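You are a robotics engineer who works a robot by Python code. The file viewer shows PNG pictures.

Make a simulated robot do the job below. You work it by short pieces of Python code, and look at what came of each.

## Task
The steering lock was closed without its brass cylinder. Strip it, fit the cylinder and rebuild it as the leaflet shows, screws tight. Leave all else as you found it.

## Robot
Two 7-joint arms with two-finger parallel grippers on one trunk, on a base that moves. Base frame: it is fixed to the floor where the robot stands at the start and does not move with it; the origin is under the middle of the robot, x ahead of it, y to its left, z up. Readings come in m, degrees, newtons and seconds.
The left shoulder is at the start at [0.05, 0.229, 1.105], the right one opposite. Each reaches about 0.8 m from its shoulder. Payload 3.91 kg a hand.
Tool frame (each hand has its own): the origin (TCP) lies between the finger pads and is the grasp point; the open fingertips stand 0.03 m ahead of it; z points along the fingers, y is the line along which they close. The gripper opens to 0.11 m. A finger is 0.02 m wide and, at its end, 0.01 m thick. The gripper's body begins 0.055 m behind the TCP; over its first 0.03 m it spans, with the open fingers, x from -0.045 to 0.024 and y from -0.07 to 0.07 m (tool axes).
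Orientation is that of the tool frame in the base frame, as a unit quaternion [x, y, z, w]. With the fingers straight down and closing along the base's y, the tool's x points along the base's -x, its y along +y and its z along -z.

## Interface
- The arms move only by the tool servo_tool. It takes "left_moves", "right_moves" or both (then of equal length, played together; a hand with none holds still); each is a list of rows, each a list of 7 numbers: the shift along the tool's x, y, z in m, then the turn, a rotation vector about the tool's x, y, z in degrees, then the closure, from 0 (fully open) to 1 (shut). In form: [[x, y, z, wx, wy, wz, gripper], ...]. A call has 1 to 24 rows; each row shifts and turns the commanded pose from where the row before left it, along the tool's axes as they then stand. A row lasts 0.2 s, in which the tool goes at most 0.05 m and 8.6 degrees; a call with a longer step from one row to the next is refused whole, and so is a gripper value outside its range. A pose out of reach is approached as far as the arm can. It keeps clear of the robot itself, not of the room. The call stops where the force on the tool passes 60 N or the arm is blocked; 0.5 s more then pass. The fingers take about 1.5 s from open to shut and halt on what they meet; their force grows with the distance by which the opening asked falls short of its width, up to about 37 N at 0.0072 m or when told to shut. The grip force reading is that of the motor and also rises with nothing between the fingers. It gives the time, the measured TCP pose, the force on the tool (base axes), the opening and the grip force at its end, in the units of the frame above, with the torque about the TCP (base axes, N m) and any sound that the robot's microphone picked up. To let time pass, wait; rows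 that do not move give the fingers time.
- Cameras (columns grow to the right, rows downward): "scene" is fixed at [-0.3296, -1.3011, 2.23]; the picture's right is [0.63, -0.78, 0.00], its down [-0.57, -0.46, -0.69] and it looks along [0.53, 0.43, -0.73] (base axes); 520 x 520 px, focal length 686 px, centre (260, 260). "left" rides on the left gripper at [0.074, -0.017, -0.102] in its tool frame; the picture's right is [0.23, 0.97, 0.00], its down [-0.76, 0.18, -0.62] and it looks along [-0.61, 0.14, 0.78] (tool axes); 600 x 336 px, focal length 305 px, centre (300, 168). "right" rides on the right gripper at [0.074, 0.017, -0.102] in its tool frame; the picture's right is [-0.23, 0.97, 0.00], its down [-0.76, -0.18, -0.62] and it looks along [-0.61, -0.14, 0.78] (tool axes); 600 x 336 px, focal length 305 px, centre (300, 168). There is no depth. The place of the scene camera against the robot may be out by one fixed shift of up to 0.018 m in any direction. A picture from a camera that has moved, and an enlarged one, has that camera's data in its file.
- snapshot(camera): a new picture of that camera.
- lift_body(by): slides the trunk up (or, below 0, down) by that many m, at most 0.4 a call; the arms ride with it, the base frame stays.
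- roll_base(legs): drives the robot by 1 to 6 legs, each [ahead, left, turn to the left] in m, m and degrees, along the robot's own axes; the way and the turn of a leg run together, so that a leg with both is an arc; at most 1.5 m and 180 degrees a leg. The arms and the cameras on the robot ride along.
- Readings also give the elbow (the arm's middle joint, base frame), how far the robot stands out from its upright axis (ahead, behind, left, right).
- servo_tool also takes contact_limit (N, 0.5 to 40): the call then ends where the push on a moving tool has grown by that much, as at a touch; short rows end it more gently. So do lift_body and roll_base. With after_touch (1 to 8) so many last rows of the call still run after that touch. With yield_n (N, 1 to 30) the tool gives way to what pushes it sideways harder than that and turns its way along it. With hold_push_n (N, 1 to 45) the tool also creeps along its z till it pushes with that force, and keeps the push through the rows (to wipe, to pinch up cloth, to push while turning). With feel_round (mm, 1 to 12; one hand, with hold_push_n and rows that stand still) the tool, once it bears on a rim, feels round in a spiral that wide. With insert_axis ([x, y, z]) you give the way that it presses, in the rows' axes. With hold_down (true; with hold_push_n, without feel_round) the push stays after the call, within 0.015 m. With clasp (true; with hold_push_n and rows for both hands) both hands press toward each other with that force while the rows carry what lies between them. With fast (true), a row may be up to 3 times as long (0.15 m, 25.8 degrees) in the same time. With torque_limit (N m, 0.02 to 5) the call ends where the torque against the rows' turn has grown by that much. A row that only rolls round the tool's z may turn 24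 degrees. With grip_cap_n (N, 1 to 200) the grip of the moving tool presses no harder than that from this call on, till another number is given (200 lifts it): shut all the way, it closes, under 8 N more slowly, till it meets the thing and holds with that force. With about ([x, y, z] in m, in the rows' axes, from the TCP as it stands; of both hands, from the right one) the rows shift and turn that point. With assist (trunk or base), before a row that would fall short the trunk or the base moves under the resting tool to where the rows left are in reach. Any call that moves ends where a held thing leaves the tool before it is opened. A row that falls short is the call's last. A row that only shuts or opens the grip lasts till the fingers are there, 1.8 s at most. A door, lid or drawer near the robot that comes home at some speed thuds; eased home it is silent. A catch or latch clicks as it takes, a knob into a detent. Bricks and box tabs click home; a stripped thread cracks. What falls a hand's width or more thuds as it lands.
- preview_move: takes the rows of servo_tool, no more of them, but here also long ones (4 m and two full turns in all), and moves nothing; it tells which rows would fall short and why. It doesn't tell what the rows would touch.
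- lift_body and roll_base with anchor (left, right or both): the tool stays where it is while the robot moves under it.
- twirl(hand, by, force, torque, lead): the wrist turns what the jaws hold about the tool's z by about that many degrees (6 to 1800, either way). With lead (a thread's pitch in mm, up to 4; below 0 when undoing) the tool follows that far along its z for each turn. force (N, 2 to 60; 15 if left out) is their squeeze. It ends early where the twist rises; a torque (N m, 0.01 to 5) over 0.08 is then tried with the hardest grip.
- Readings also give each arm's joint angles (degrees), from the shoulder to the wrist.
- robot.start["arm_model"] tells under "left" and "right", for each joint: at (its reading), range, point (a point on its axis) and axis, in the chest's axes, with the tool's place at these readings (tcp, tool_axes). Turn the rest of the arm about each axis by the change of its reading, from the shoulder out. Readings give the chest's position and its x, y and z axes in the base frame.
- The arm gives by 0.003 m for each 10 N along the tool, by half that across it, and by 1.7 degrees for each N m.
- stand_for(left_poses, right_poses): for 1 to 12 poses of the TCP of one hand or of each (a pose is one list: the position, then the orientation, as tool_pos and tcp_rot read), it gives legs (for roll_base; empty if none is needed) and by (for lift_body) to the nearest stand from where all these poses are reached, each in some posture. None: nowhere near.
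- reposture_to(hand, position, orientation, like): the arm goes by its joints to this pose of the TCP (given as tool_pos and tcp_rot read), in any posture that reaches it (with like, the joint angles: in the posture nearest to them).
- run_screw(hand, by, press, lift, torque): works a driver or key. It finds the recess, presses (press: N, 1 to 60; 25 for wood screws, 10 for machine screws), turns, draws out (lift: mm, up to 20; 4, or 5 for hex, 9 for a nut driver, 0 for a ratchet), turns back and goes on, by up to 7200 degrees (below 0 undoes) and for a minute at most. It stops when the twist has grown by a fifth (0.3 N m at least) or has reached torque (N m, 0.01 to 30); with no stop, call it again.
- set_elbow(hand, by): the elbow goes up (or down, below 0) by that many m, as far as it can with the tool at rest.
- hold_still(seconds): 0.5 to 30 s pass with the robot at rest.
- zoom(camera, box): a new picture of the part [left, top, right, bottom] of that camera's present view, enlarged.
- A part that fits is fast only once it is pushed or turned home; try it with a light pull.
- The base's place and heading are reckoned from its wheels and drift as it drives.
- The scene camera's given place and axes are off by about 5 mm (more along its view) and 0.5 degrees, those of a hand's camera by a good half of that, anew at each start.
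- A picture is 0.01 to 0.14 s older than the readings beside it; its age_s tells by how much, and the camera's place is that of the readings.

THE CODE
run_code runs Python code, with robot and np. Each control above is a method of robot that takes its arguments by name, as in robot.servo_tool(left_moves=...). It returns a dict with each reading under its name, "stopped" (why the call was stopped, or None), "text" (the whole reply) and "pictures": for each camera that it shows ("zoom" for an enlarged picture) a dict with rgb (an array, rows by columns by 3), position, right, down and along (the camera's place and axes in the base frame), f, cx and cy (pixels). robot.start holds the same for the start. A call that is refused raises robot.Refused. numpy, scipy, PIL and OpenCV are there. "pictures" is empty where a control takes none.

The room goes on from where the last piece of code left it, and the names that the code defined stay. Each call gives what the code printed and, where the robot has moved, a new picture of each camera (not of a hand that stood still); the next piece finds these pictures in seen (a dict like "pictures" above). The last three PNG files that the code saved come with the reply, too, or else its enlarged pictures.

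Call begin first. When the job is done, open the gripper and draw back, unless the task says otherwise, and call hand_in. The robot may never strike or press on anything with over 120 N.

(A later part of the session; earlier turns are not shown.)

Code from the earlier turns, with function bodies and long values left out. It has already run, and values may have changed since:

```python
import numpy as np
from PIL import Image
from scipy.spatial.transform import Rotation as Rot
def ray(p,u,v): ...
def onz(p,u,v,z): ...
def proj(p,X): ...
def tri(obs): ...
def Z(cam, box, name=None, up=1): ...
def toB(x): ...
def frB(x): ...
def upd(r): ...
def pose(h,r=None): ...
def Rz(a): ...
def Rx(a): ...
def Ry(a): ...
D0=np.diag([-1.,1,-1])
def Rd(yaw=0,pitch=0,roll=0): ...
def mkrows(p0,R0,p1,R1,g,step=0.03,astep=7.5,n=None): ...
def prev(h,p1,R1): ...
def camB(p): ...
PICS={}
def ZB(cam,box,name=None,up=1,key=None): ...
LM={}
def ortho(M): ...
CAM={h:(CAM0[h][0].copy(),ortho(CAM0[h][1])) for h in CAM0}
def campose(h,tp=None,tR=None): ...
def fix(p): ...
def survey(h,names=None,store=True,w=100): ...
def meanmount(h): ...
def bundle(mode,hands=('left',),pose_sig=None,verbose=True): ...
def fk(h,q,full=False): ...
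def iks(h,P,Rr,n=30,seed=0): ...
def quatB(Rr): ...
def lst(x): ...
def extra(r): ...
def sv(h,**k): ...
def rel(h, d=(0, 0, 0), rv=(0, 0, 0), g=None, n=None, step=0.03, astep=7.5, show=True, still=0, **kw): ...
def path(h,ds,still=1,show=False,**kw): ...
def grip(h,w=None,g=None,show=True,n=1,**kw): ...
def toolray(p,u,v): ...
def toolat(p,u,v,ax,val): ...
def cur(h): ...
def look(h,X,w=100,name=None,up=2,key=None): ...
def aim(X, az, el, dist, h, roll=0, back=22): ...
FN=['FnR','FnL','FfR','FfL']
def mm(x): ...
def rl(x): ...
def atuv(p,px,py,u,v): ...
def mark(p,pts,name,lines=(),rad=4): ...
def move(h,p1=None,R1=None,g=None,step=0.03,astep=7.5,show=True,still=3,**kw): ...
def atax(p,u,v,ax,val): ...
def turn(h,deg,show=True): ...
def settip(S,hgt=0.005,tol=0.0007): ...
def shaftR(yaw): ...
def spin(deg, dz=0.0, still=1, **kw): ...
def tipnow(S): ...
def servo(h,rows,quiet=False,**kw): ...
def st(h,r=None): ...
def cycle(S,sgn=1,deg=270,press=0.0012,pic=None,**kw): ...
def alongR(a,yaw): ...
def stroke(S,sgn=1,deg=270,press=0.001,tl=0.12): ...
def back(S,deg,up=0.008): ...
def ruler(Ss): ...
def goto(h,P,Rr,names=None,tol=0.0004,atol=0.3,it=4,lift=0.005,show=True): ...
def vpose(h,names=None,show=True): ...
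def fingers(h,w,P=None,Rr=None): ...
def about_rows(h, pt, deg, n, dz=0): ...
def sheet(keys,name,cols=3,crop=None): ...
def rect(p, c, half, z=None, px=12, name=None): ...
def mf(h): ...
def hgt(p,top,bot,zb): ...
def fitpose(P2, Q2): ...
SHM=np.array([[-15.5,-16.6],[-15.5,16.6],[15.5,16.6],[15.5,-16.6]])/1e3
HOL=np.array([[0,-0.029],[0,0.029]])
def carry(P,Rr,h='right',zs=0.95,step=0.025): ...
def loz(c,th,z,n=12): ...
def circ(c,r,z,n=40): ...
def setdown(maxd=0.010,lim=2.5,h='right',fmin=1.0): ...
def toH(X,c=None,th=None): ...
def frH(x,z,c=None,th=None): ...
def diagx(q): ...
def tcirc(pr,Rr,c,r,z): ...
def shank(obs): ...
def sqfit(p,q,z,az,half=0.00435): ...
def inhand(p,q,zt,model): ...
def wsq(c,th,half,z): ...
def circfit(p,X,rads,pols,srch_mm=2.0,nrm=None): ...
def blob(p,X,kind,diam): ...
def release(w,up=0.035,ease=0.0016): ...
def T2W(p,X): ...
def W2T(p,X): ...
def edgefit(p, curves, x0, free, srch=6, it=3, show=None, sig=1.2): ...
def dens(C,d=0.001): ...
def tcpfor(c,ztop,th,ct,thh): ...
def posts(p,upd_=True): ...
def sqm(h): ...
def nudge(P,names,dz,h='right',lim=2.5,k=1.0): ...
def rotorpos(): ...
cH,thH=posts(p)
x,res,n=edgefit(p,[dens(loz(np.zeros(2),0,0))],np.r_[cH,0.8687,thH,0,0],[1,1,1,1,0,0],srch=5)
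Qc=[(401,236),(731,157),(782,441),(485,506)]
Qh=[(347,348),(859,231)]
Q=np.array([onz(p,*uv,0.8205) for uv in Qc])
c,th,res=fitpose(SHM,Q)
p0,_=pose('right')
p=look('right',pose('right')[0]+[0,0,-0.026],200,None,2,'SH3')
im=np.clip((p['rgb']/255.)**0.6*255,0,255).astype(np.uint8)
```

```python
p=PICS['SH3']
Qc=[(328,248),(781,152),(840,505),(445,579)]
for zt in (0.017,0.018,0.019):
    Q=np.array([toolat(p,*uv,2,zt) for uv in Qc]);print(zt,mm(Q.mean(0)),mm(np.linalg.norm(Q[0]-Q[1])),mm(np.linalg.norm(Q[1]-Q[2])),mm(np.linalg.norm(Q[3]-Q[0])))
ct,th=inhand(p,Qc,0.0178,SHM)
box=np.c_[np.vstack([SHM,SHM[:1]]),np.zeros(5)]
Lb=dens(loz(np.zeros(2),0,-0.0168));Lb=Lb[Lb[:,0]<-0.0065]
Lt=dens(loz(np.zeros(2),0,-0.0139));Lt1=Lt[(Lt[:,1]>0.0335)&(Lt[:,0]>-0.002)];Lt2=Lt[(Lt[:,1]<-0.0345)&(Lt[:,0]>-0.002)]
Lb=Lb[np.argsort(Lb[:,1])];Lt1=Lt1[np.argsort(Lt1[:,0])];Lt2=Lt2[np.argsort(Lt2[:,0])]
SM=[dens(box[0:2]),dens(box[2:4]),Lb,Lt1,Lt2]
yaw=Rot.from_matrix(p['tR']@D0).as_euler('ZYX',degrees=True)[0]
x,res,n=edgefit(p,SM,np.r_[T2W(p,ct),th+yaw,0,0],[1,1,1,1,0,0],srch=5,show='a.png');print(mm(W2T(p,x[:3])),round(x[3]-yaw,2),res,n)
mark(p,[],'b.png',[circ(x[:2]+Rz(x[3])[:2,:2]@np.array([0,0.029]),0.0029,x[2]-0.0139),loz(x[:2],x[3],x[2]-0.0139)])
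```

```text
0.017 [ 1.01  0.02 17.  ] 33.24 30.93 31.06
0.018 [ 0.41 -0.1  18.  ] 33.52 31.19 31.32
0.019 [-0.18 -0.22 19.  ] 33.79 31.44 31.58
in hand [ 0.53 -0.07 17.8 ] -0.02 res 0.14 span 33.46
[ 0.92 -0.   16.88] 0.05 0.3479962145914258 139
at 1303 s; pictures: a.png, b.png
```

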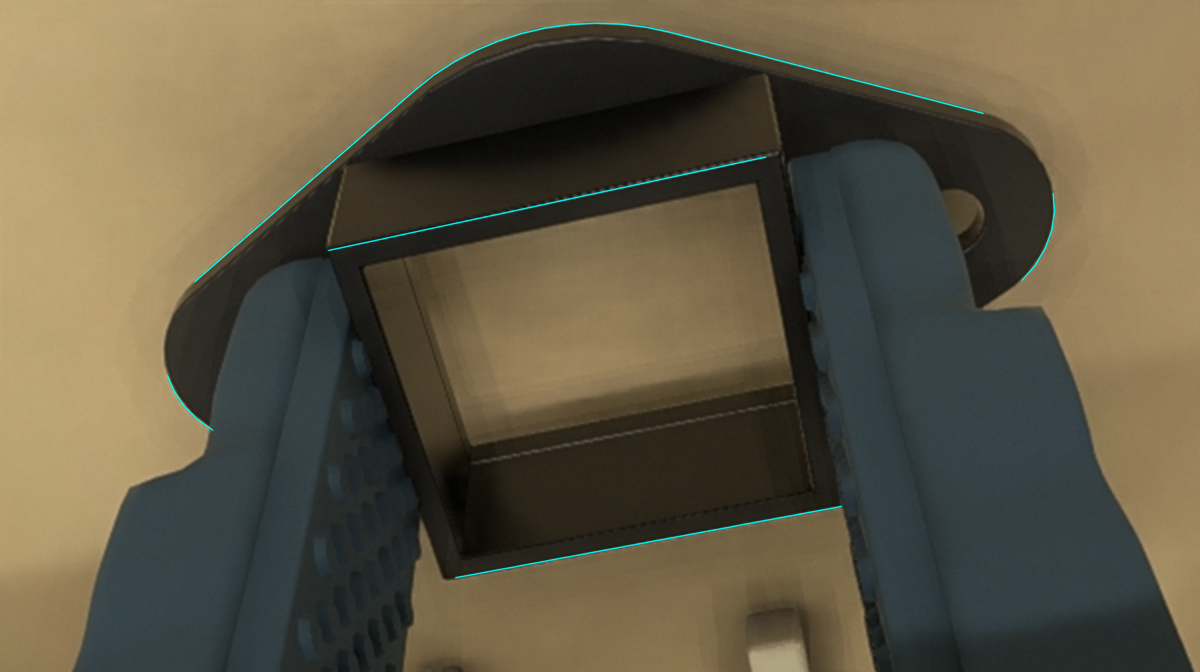

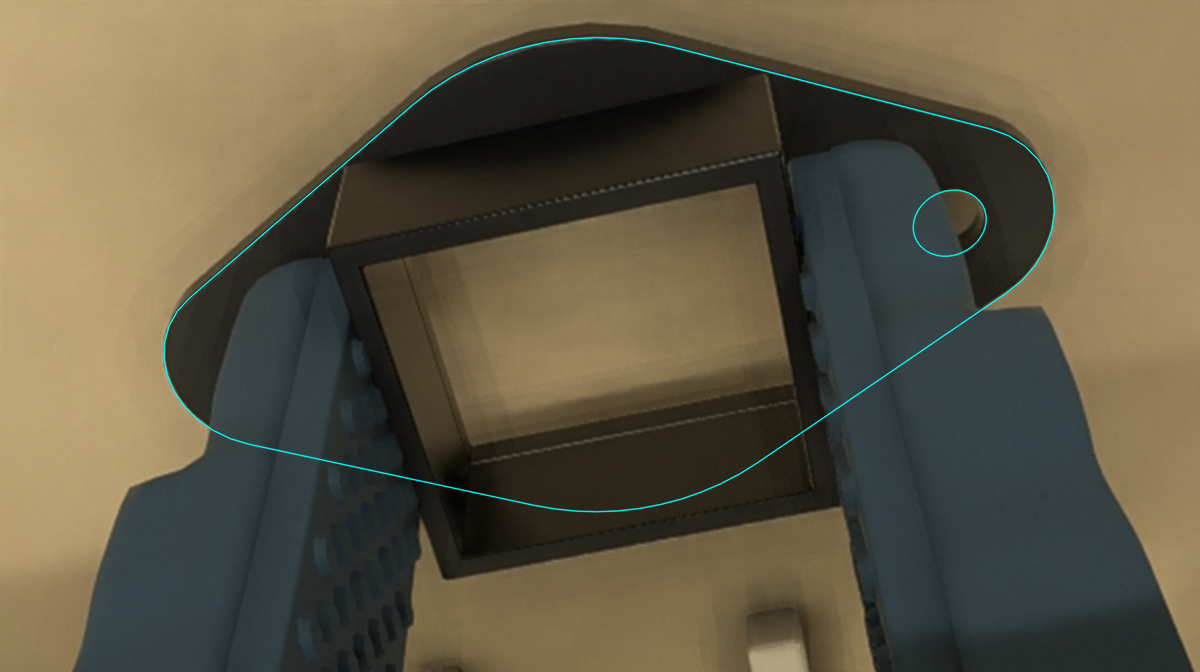

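```python
ctH=W2T(p,x[:3]-[0,0,0.0168])+[-0.0001,0,0.0002];RH=Rz(thH-x[3])@p['tR'];print(mm(ctH))
P=np.r_[cH,0.8687]-RH@ctH;print(mm(P))
carry(P+[0,0,0.022],RH,zs=0.945)
goto('right',P+[0,0,0.019],RH,FN,tol=0.0005,lift=0.003,it=4)
rel('right',(0,0,-0.013),step=0.002,contact_limit=2.5,still=2)
goto('right',P+[0,0,0.005],RH,FN,tol=0.0003,atol=0.2,lift=0.003,it=4)
p=look('right',np.r_[cH,0.878],220,None,2,'SH4')
c=T2W(p,ctH)
mark(p,[],'a.png',[loz(c[:2],thH,c[2]+0.0029),loz(cH,thH,0.8687)])
im=np.clip((p['rgb']/255.)**0.6*255,0,255).astype(np.uint8);Image.fromarray(im).save('b.png')
```

```text
[ 0.9   0.06 33.88]
[688.66 114.81 902.59]
right p=[688.  114.9 923.9] ypr=[ 2.7 -0.1 -0.2] F=[ 0.7 -0.1 -0.6] M=[ 0.01 -0.03  0.02] open=32.8 gf=10.6
  goto err [-0.06  0.17 -0.3 ] rot [-0.14 -0.21  0.15] lm=['FnR'] it=3
right p=[689.4 114.9 908.5] ypr=[ 2.5 -0.5 -0.4] F=[ 0.4 -0.4  0.4] M=[-0.01  0.01  0.05] open=32.8 gf=10.4
  goto err [ 0.23 -0.34 -0.16] rot [0.12 0.15 0.14] lm=['FnR'] it=3
at 1320 s; pictures: scene, right, a.png, b.png
```

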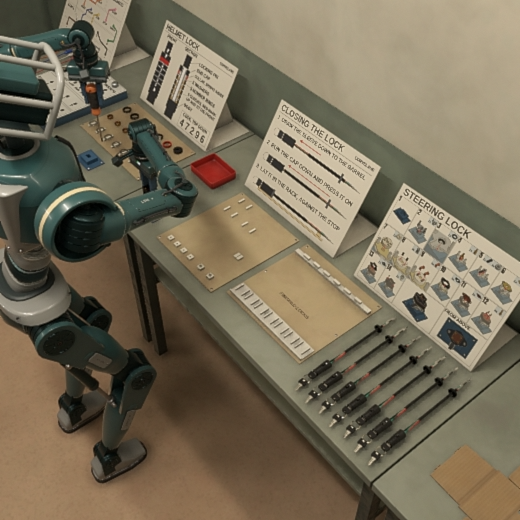

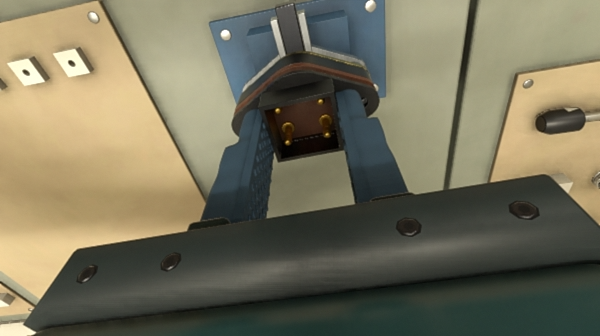

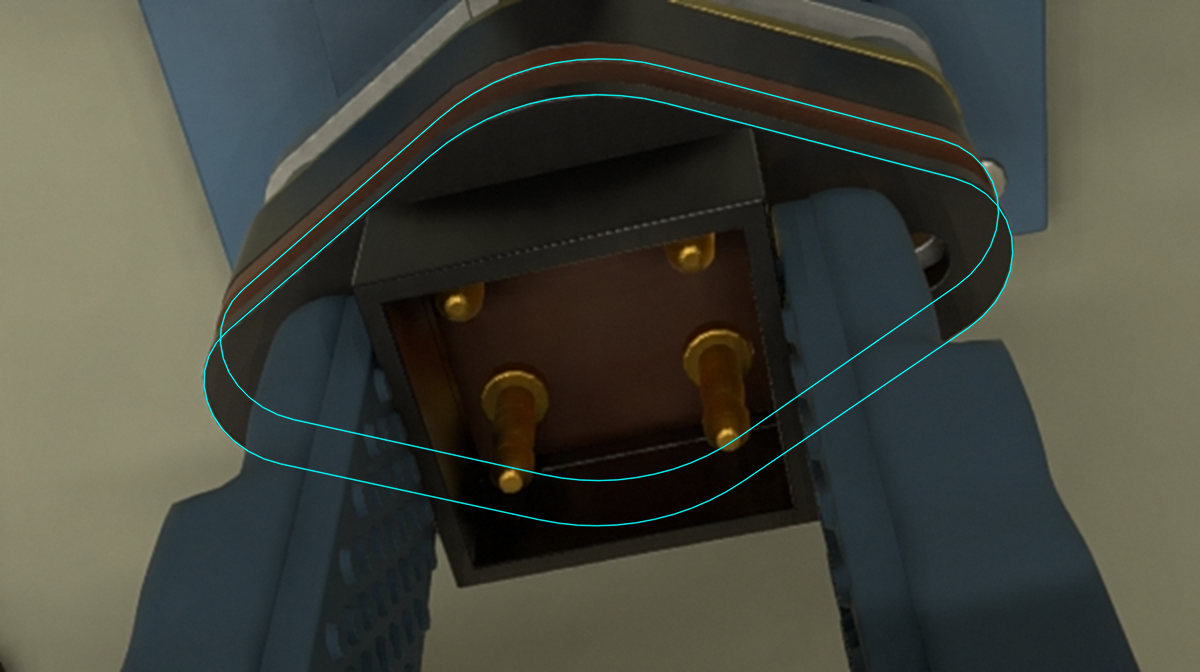

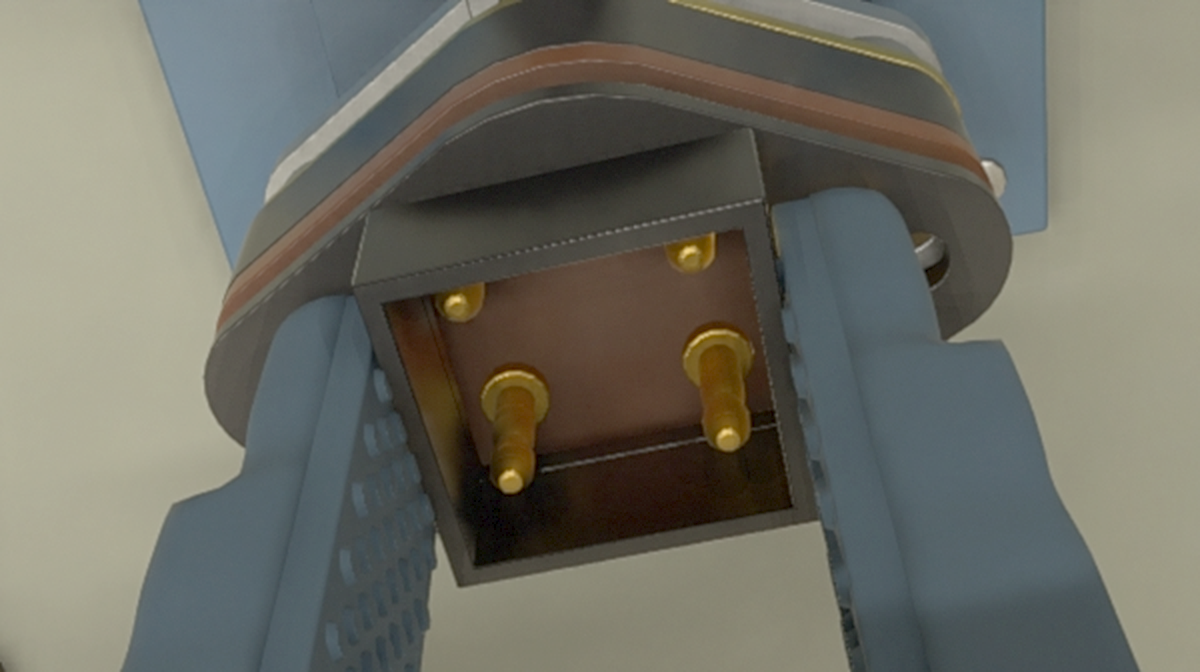

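```python
p0=nudge(P,FN,-0.002,k=0.6)
p0=nudge(P,FN,-0.0017,k=0.6)
if np.linalg.norm((p0-P)[:2])>0.0003: p0=nudge(P,FN,-0.0003,k=0.6)
setdown(0.004)
p0,R0=vpose('right',FN);print(mm(p0-P),Rot.from_matrix(R0@RH.T).as_rotvec(degrees=True).round(2))
p=look('right',np.r_[cH,0.878],220,None,2,'SH5')
im=np.clip((p['rgb']/255.)**0.6*255,0,255).astype(np.uint8);Image.fromarray(im).save('b.png')
```

```text
nudge err [-0.14 -0.55  3.7 ] F [0. 0. 0.] ['FnR']
  nudge err [-0.4  -0.14  2.03] F [ 0.1 -0.3 -0.4] ['FnR', 'FnL']
  nudge err [-0.31 -0.14  0.96] F [-0.3 -0.  -0.2] ['FnR', 'FnL']
touch right p=[688.4 115.5 903.7] ypr=[ 2.7 -0.1 -0.1] F=[0.2 0.  2.4] M=[-0.   -0.03 -0.04] open=32.8 gf=10.4 [0.3 0.  2.6]
  vis right p=[688.47 114.87 903.11] ypr=[ 2.64 -0.13 -0.09] n=['FnR', 'FnL'] res=0.01 corr=[ 0.1 -0.8 -0.4]
[-0.19  0.06  0.53] [0.11 0.13 0.17]
at 1326 s; pictures: scene, right, b.png
```

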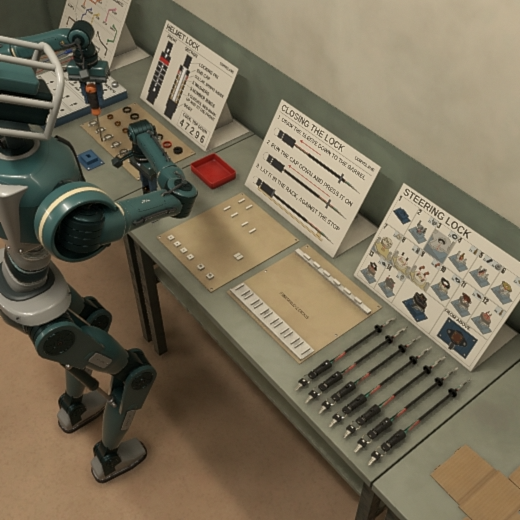

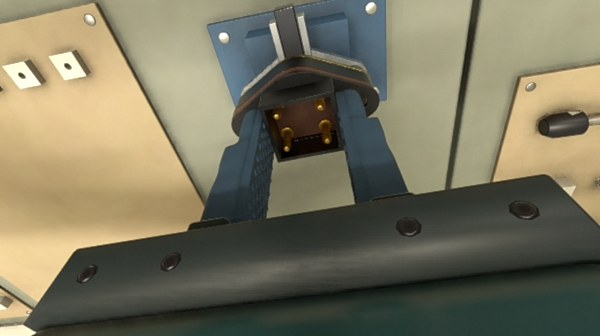

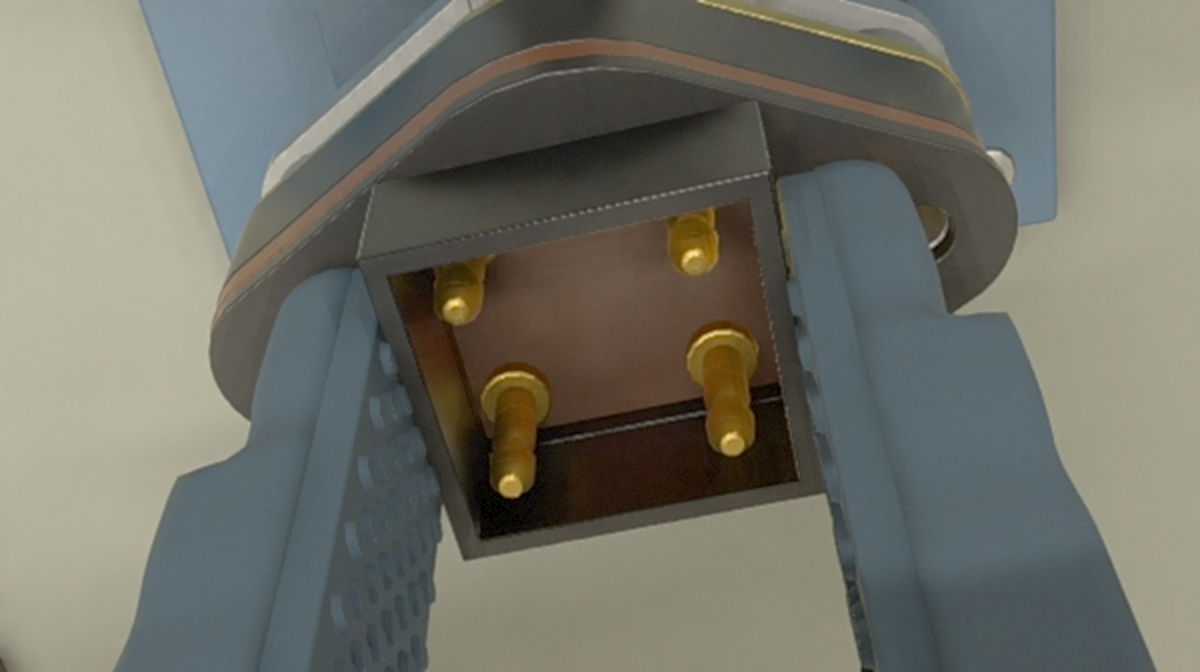

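```python
rel('right',(0,0,0.0005),still=2,show=False)
grip('right',0.046,n=3)
rel('right',(0,0,0.04),step=0.005,still=2,show=False)
grip('right',0.08,n=2,grip_cap_n=200,show=False)
def over(X,d=0.17,yaw=2,pitch=15):
    Rr=Rd(yaw,pitch);return np.array(X)+[0,0,d]-Rr@CAM['right'][0],Rr
ims=[]
for n in ('PR','PL'):
    Pq,Rq=over(LM[n],0.18);move('right',Pq,Rq)
    vpose('right',FN)
    p=look('right',LM[n]+[0,0,0.002],60,None,1,'HO'+n)
    ims.append(np.clip((p['rgb']/255.)**0.6*255,0,255).astype(np.uint8))
    q=look('right',np.r_[cH,0.875],200,None,2,'HOw'+n)
Image.fromarray(np.vstack(ims)).resize((1200,1344),Image.LANCZOS).save('a.png')
Image.fromarray(q['rgb']).save('b.png')
```

```text
right p=[688.4 115.4 903.7] ypr=[ 2.7 -0.1 -0.1] F=[-0.6 -0.   0.1] M=[ 0.   -0.02 -0.01] open=46.2 gf=0.1
right p=[733.2  71.1 930.2] ypr=[ 1.5 15.1  0.1] F=[-0.9  0.6 -0.2] M=[-0.01 -0.01  0.02] open=80.0 gf=0.0
  vis right p=[733.26  71.68 929.22] ypr=[ 1.58 15.14  0.04] n=['FfR', 'FfL'] res=0.01 corr=[ 0.4  0.2 -0.6]
right p=[730.4 129.2 929. ] ypr=[ 2.1 15.1 -0.2] F=[-0.3  0.   0.2] M=[ 0.02 -0.02  0.04] open=80.0 gf=0.0
  vis right p=[730.68 129.79 929.3 ] ypr=[ 1.99 15.07 -0.1 ] n=['FfR', 'FfL'] res=0.01 corr=[ 0.5  0.9 -0. ]
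at 1333 s; pictures: scene, right, a.png, b.png
```

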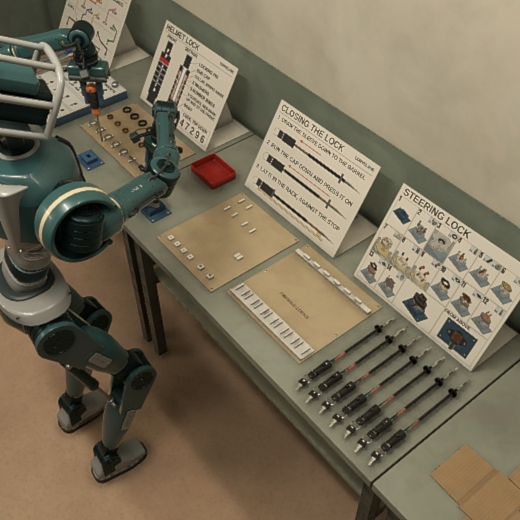

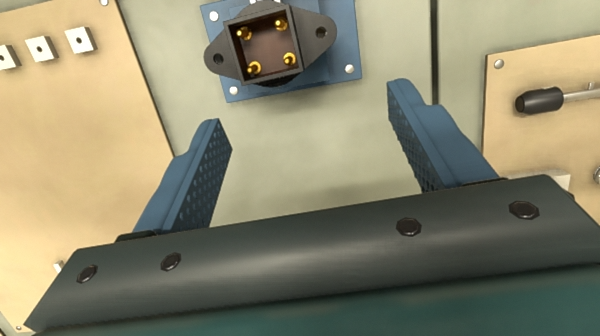

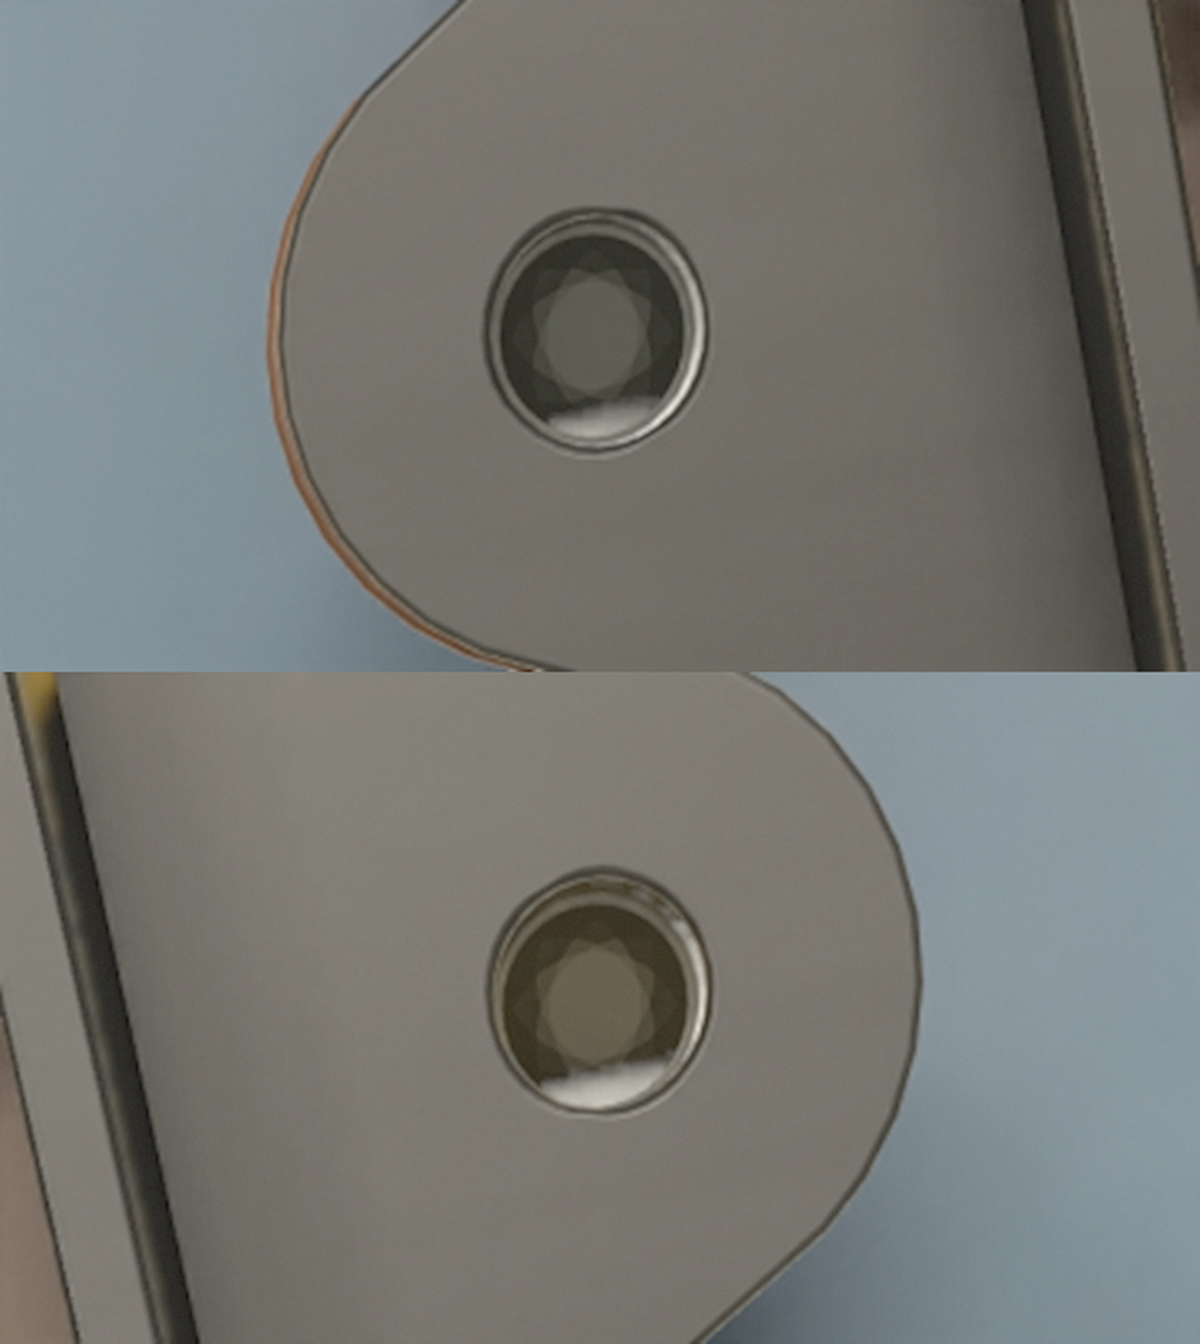

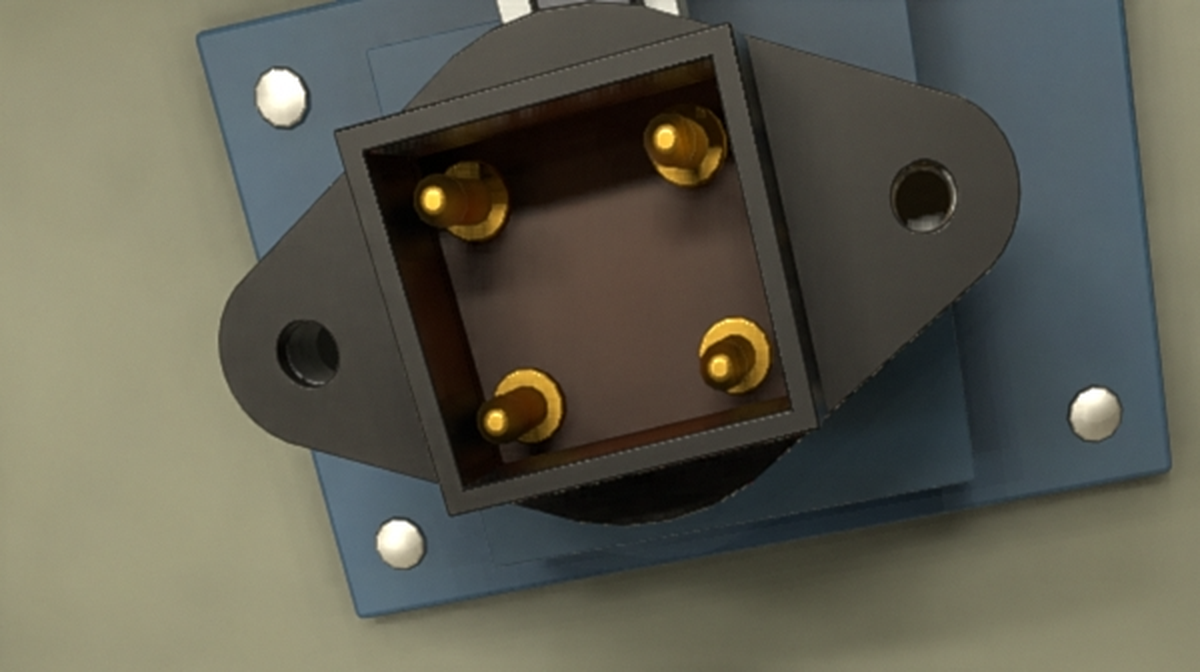

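```python
HB={}
for n,(uv_s,uv_p) in {'PR':((597/2,333/2),(594/2,336/2)),'PL':((600/2,(991-672)/2),(596/2,(1004-672)/2))}.items():
    p=PICS['HO'+n];a=onz(p,*uv_s,0.8715);b=onz(p,*uv_p,0.8686);print(n,mm(a-LM[n]),mm(b-LM[n]));HB[n]=(a[:2]+LM[n][:2])/2
grip('right',0.016,n=2,show=False)
S2=LM['s2']
carry([S2[0]-0.004,S2[1],0.860],Rd(0),zs=0.93)
p=look('right',S2+[0,0,0.004],100,None,2,'SC1')
mark(p,[],'a.png',[circ(S2,0.0045,0.8136),circ(S2,0.0045,0.8166)])
```

```text
PR [-0.09 -0.07  2.9 ] [-0.05 -0.15  0.  ]
PL [-0.39  0.24  2.9 ] [-0.1   0.09  0.  ]
right p=[ 654.5 -190.3  860.5] ypr=[-0.3  0.   0.1] F=[-0.6  0.1  0.6] M=[ 0.03 -0.    0.04] open=16.3 gf=0.1
at 1340 s; pictures: scene, right, a.png
```

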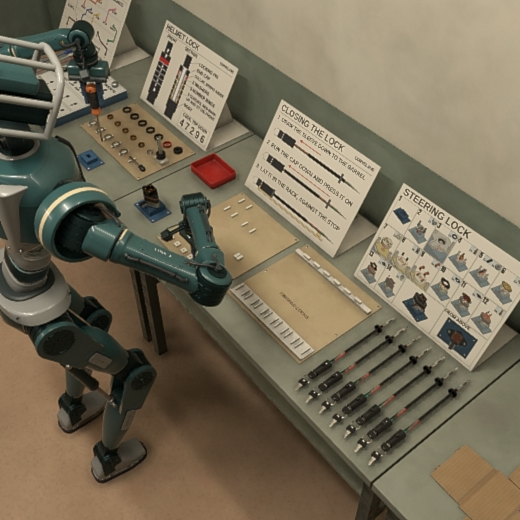

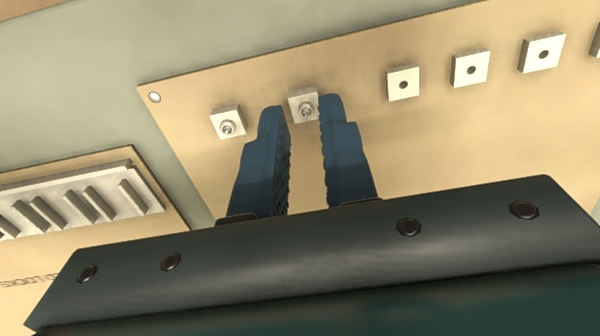

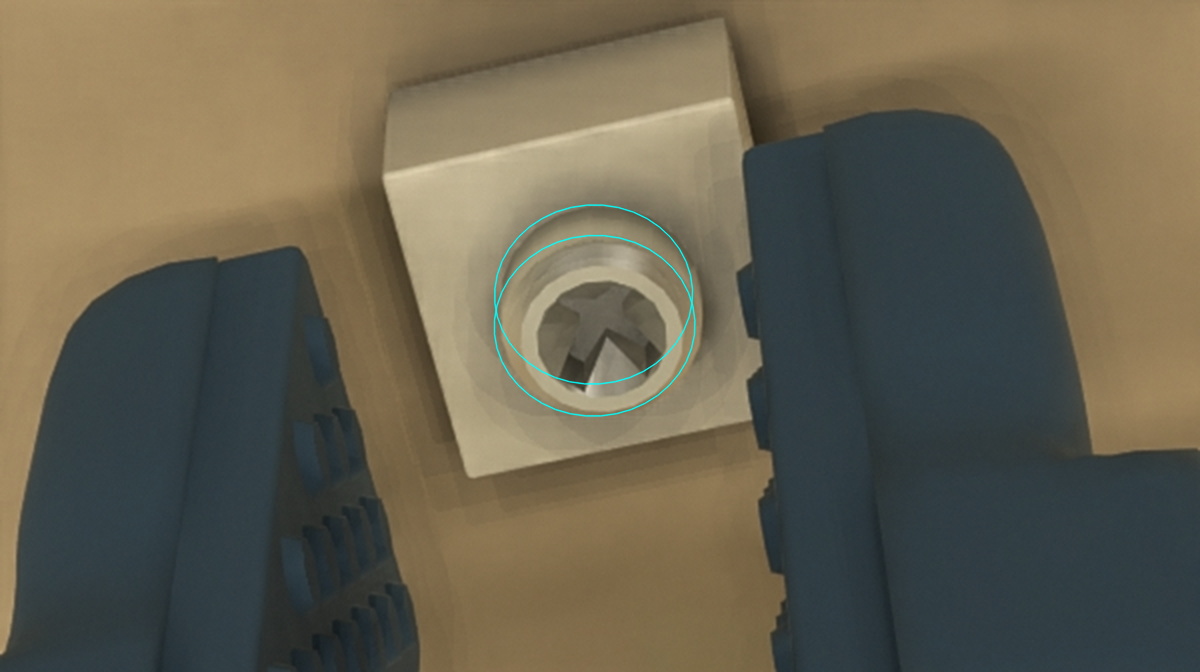

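```python
def screwtool(p,guess,zt,r=0.00365):
    X=T2W(p,[guess[0],guess[1],zt])
    uv,s=circfit(p,X,[0.0029,r],[1,0],srch_mm=2.5)
    return toolat(p,*uv,2,zt),s
p=PICS['SC1'];c=onz(p,602,338,0.8176);print(mm(c-S2))
grip('right',0.0125,n=2,show=False)
p0,_=pose('right')
rel('right',np.array([c[0]-0.003,c[1],0.8505])-p0,step=0.003,still=3)
p=look('right',S2+[0,0,0.004],100,None,2,'SC2')
zt=W2T(p,[*c[:2],0.8176])[2]
ct,s=screwtool(p,W2T(p,c),zt);print(mm(ct),s)
mark(p,[],'a.png',[circ(T2W(p,ct),0.00365,T2W(p,ct)[2])])
e=p['tR']@np.array([ct[0]+0.003,ct[1],0]);print(mm(e))
rel('right',(e[0],e[1],-0.002),n=2,still=2,show=False)
setdown(0.008,lim=2)
p=look('right',S2+[0,0,0.004],100,None,2,'SC3');Image.fromarray(p['rgb']).save('b.png')
```

```text
[0.08 0.3  4.01]
right p=[ 655.9 -189.3  850.9] ypr=[-0.4  0.   0.1] F=[-0.1 -0.7 -0.2] M=[-0.02 -0.02 -0.05] open=12.4 gf=0.0
[-3.02 -0.18 33.3 ] 0.5027796477079391
[ 0.02 -0.18 -0.  ]
touch right p=[ 655.4 -190.   844.3] ypr=[-0.3 -0.1  0.1] F=[2.4 1.3 2.4] M=[ 0.02 -0.05  0.02] open=12.2 gf=0.0 [1.  1.3 2.3]
at 1346 s; pictures: scene, right, a.png, b.png
```

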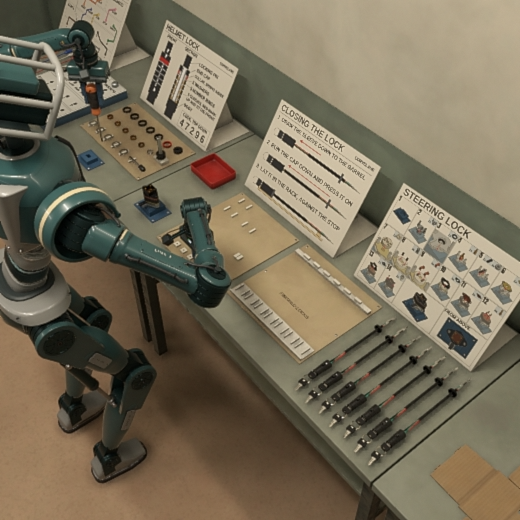

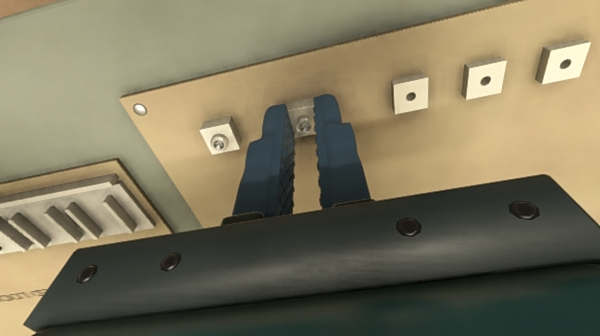

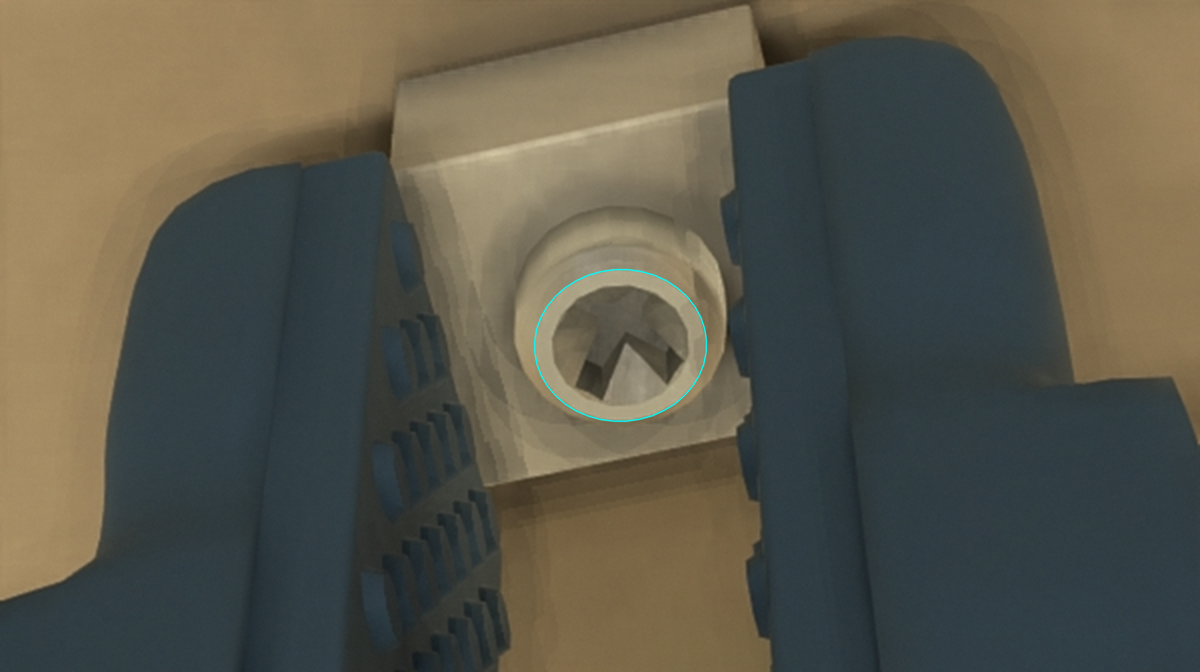

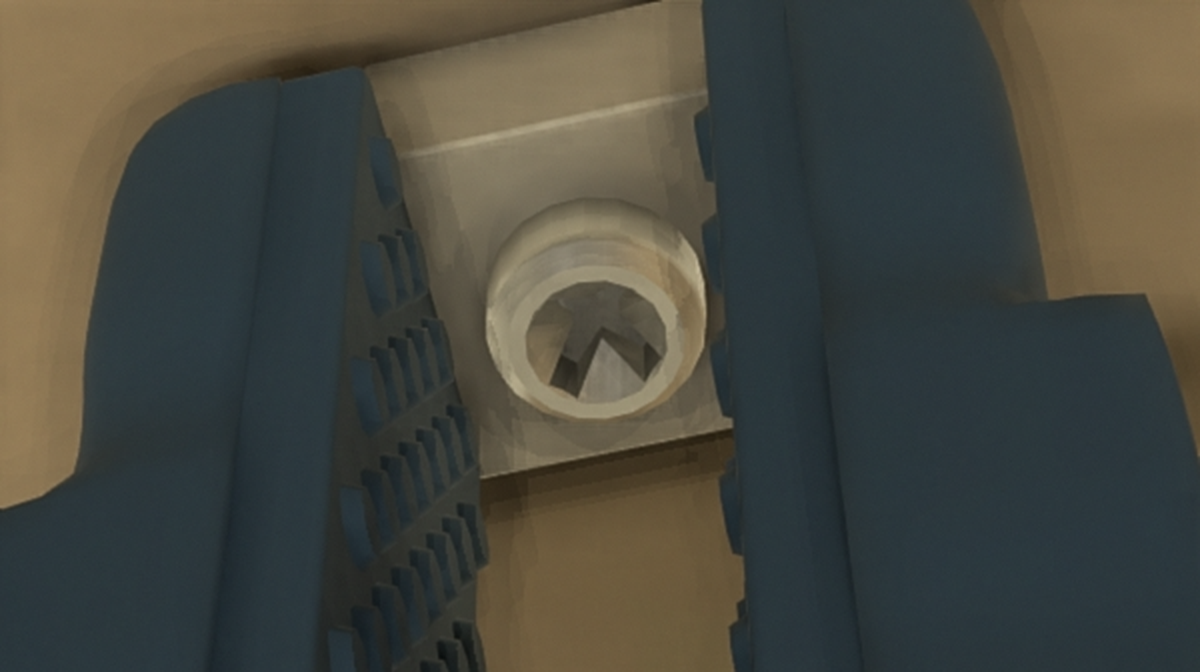

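```python
rel('right',(0,0,0.0009),still=3);print(mf('right'))
grip('right',g=1,n=3,grip_cap_n=10)
rel('right',(0,0,0.016),step=0.002,still=3)
p=look('right',T2W(dict(tp=pose('right')[0],tR=pose('right')[1]),[-0.003,0,0.029]),70,None,2,'SC4')
ct,s=screwtool(p,[-0.003,0],0.0265);print(mm(ct),s)
def screwlines(p,ct,ax=(0,0,1)):
    ax=np.array(ax,float);out=[]
    for r,dz in ((0.00365,0),(0.0045,0.0016),(0.0045,0.004),(0.0025,0.0115)):
        out.append(T2W(p,circ((0,0),r,0)+ct+ax*dz))
    return out
mark(p,[],'a.png',screwlines(p,ct));Image.fromarray(p['rgb']).save('b.png')
```

```text
right p=[ 655.3 -190.2  844.3] ypr=[-0.4  0.   0.1] F=[-0.  -0.4 -0.8] M=[ 0.01  0.02 -0.01] open=12.1 gf=0.1
[0.2 0.3 0.8]
right p=[ 655.4 -189.9  844.3] ypr=[-0.3  0.   0.1] F=[-0.9 -0.2 -0.2] M=[ 0.    0.   -0.01] open=8.1 gf=23.5
right p=[ 656.4 -188.9  859.5] ypr=[-0.3  0.   0.1] F=[ 0.5 -1.1 -0.2] M=[-0.    0.01 -0.04] open=8.1 gf=23.9
[-3.01 -0.07 26.5 ] 0.22044356912374496
at 1350 s; pictures: scene, right, a.png, b.png
```

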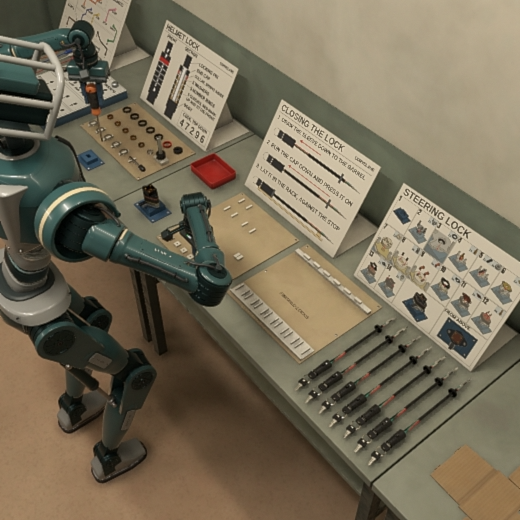

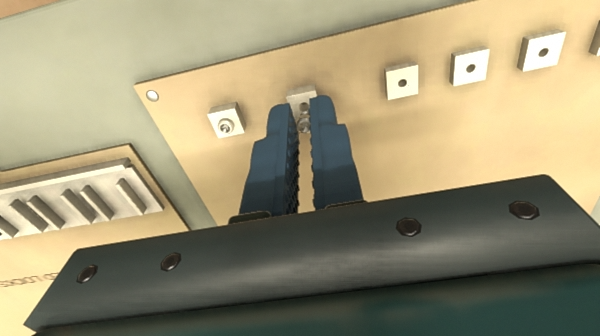

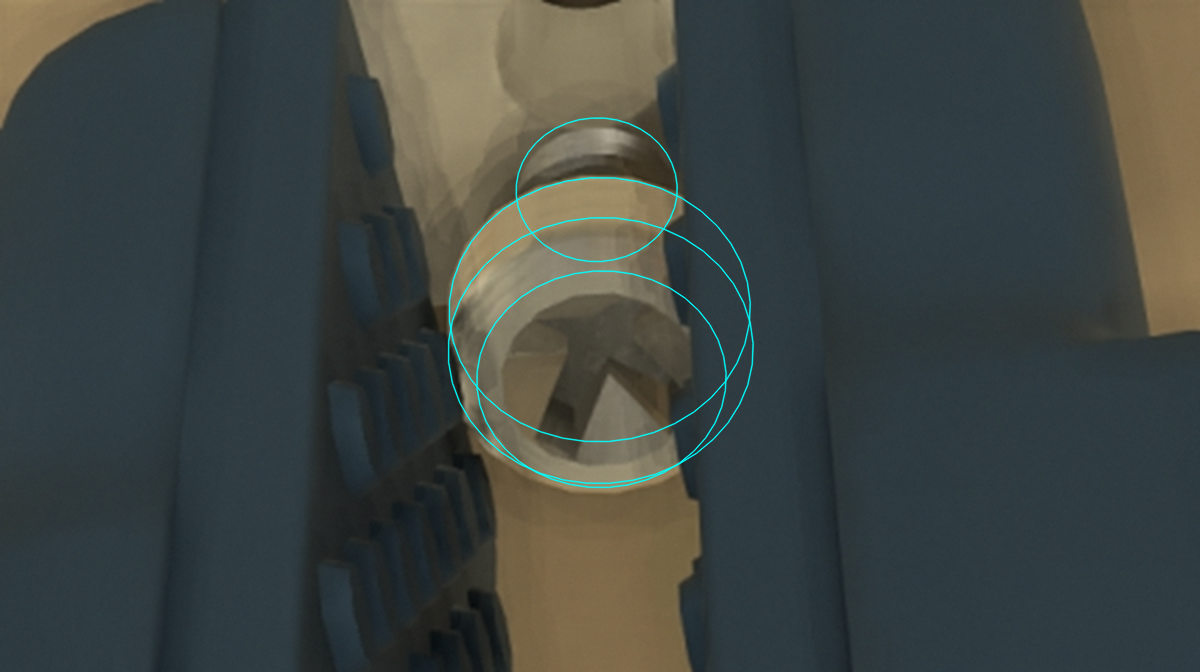

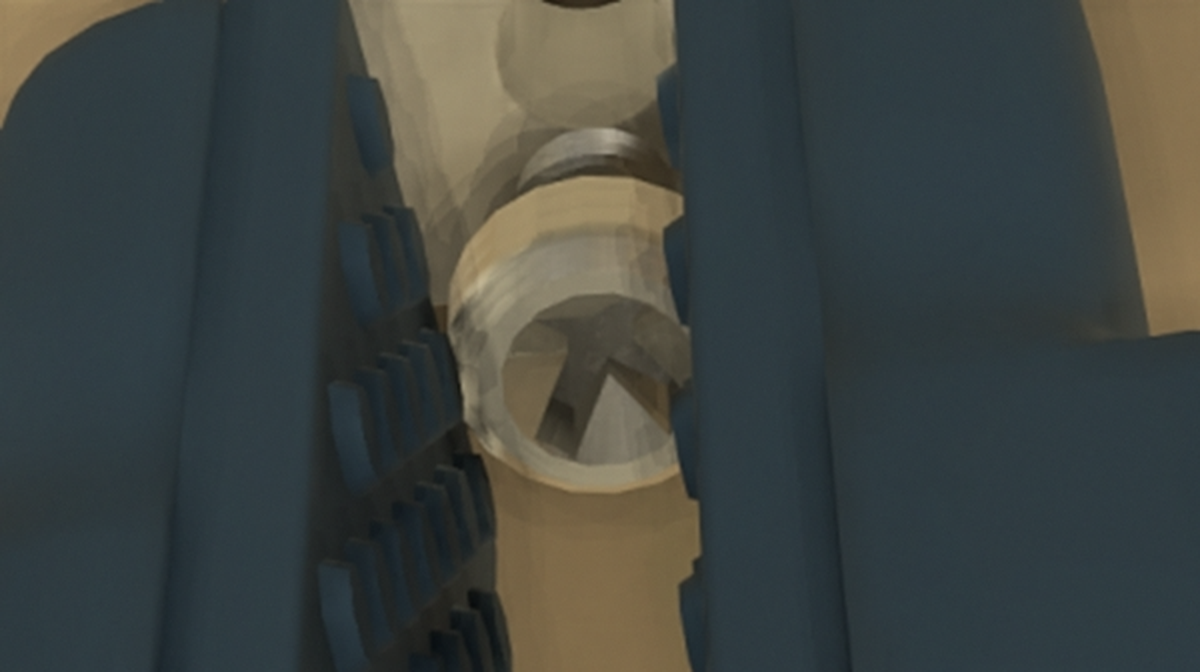

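```python
ctC=np.array([-0.00305,-0.00007,0.0265])
RC=Rd(92.5)
def scP(n,ztop): return np.r_[HB[n],ztop]-RC@ctC
P=scP('PR',0.8715+0.0115+0.010);print(mm(P))
carry(P,RC,zs=0.945)
goto('right',P,RC,FN,tol=0.0004,lift=0.003,it=4)
p=look('right',np.r_[HB['PR'],0.880],110,None,2,'SC5')
mark(p,[],'a.png',screwlines(p,ctC)+[circ(HB['PR'],0.00295,0.8715)])
im=np.clip((p['rgb']/255.)**0.6*255,0,255).astype(np.uint8);Image.fromarray(im).save('b.png')
```

```text
[689.21  82.64 919.5 ]
right p=[690.7  80.5 920.5] ypr=[92.5 -0.2  0.1] F=[ 0.5 -0.5  0.2] M=[ 0.01 -0.06  0.  ] open=8.1 gf=23.5
  goto err [-0.1  -0.11  0.23] rot [0.23 0.1  0.08] lm=['FnR', 'FfR'] it=1
at 1358 s; pictures: scene, right, a.png, b.png
```

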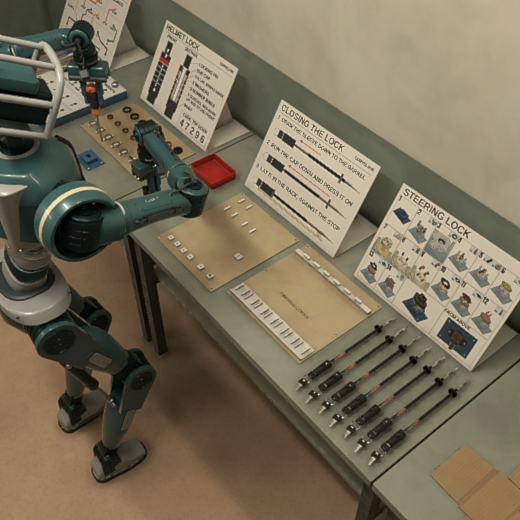

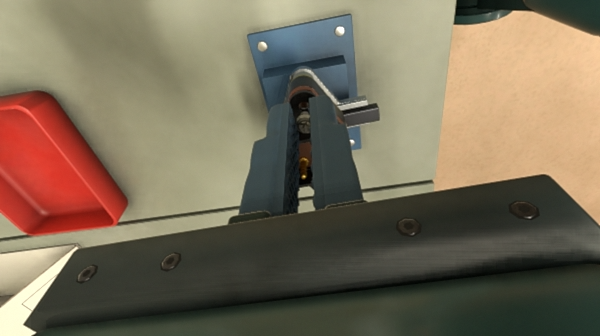

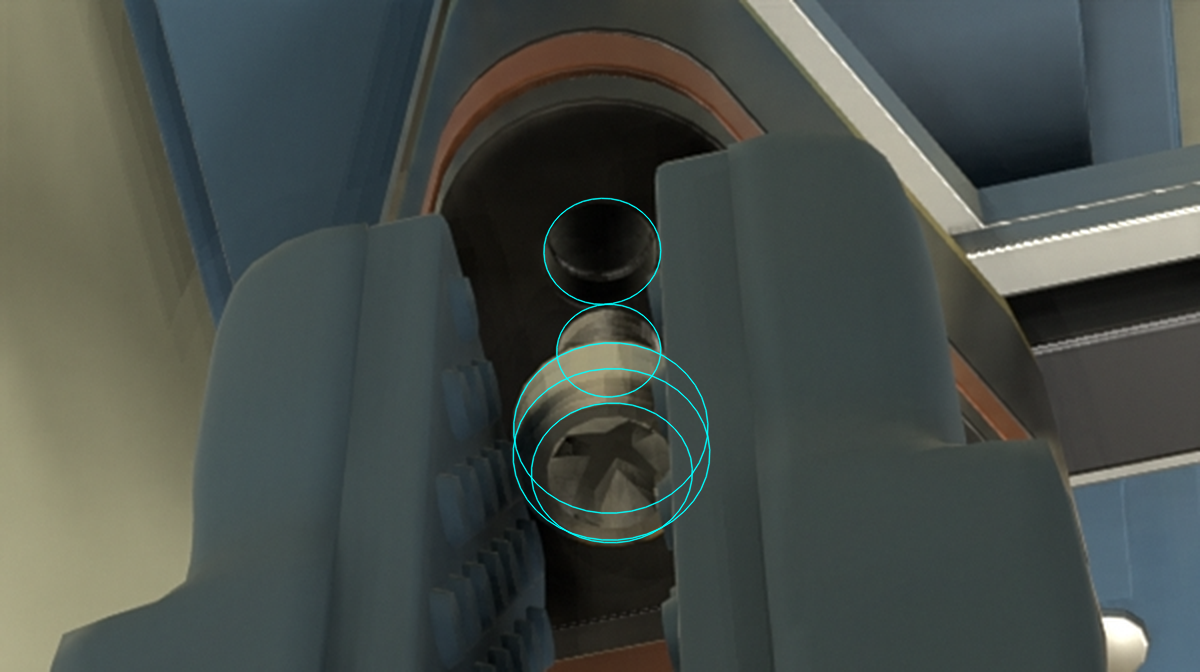

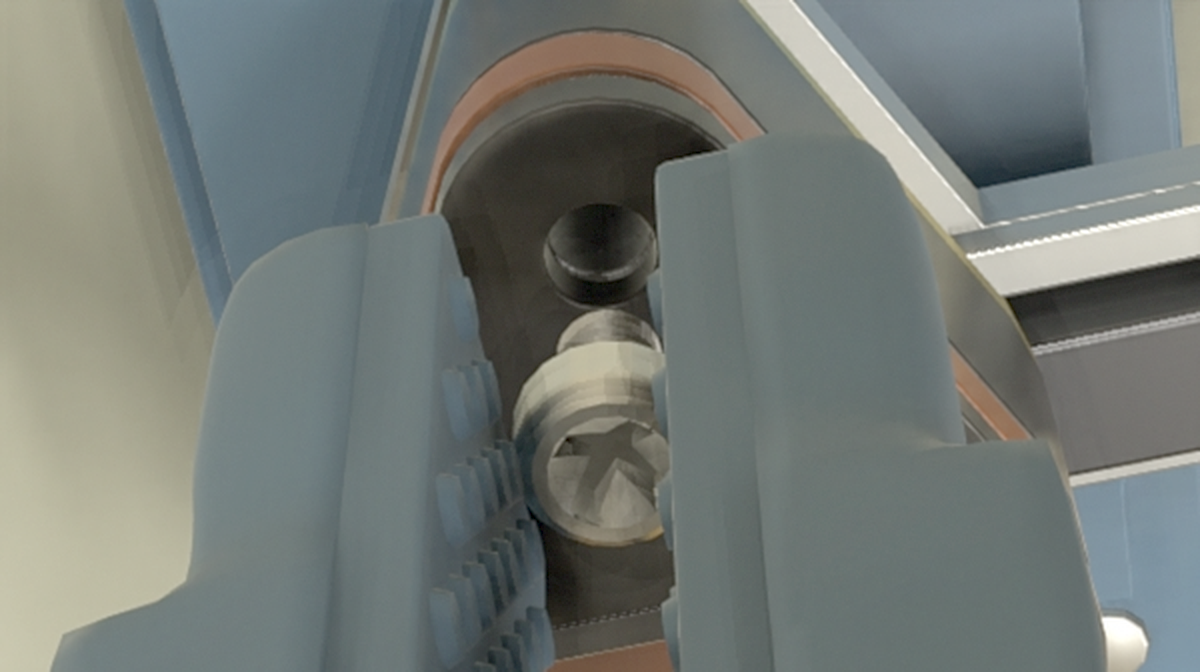

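```python
P=scP('PR',0.8715+0.0115)+[0,0.0001,0]
p0=nudge(P,FN,-0.0045,k=0.6)
p0=nudge(P,FN,-0.0035,k=0.6)
for i in range(3):
    if np.linalg.norm((p0-P)[:2])<0.0003: break
    p0=nudge(P,FN,(0.0015-(p0-P)[2])-0.0002,k=0.7)
if np.linalg.norm((p0-P)[:2])<0.0004:
    p0=nudge(P,FN,-0.003,k=0.3,lim=2)
p=look('right',np.r_[HB['PR'],0.876],110,None,2,'SC6')
mark(p,[],'a.png',screwlines(p,ctC)+[circ(HB['PR'],0.00295,0.8715)])
im=np.clip((p['rgb']/255.)**0.6*255,0,255).astype(np.uint8);Image.fromarray(im).save('b.png')
```

```text
nudge err [-0.08  0.04  5.77] F [ 0.1  0.1 -0.4] ['FnR', 'FfR']
  nudge err [-0.18  0.11  2.49] F [-0.3 -0.1  0. ] ['FnR', 'FfR']
  nudge err [ 0.01  0.26 -0.19] F [-0.2  0.3  0. ] ['FnR', 'FfR']
at 1362 s; pictures: scene, right, a.png, b.png
```

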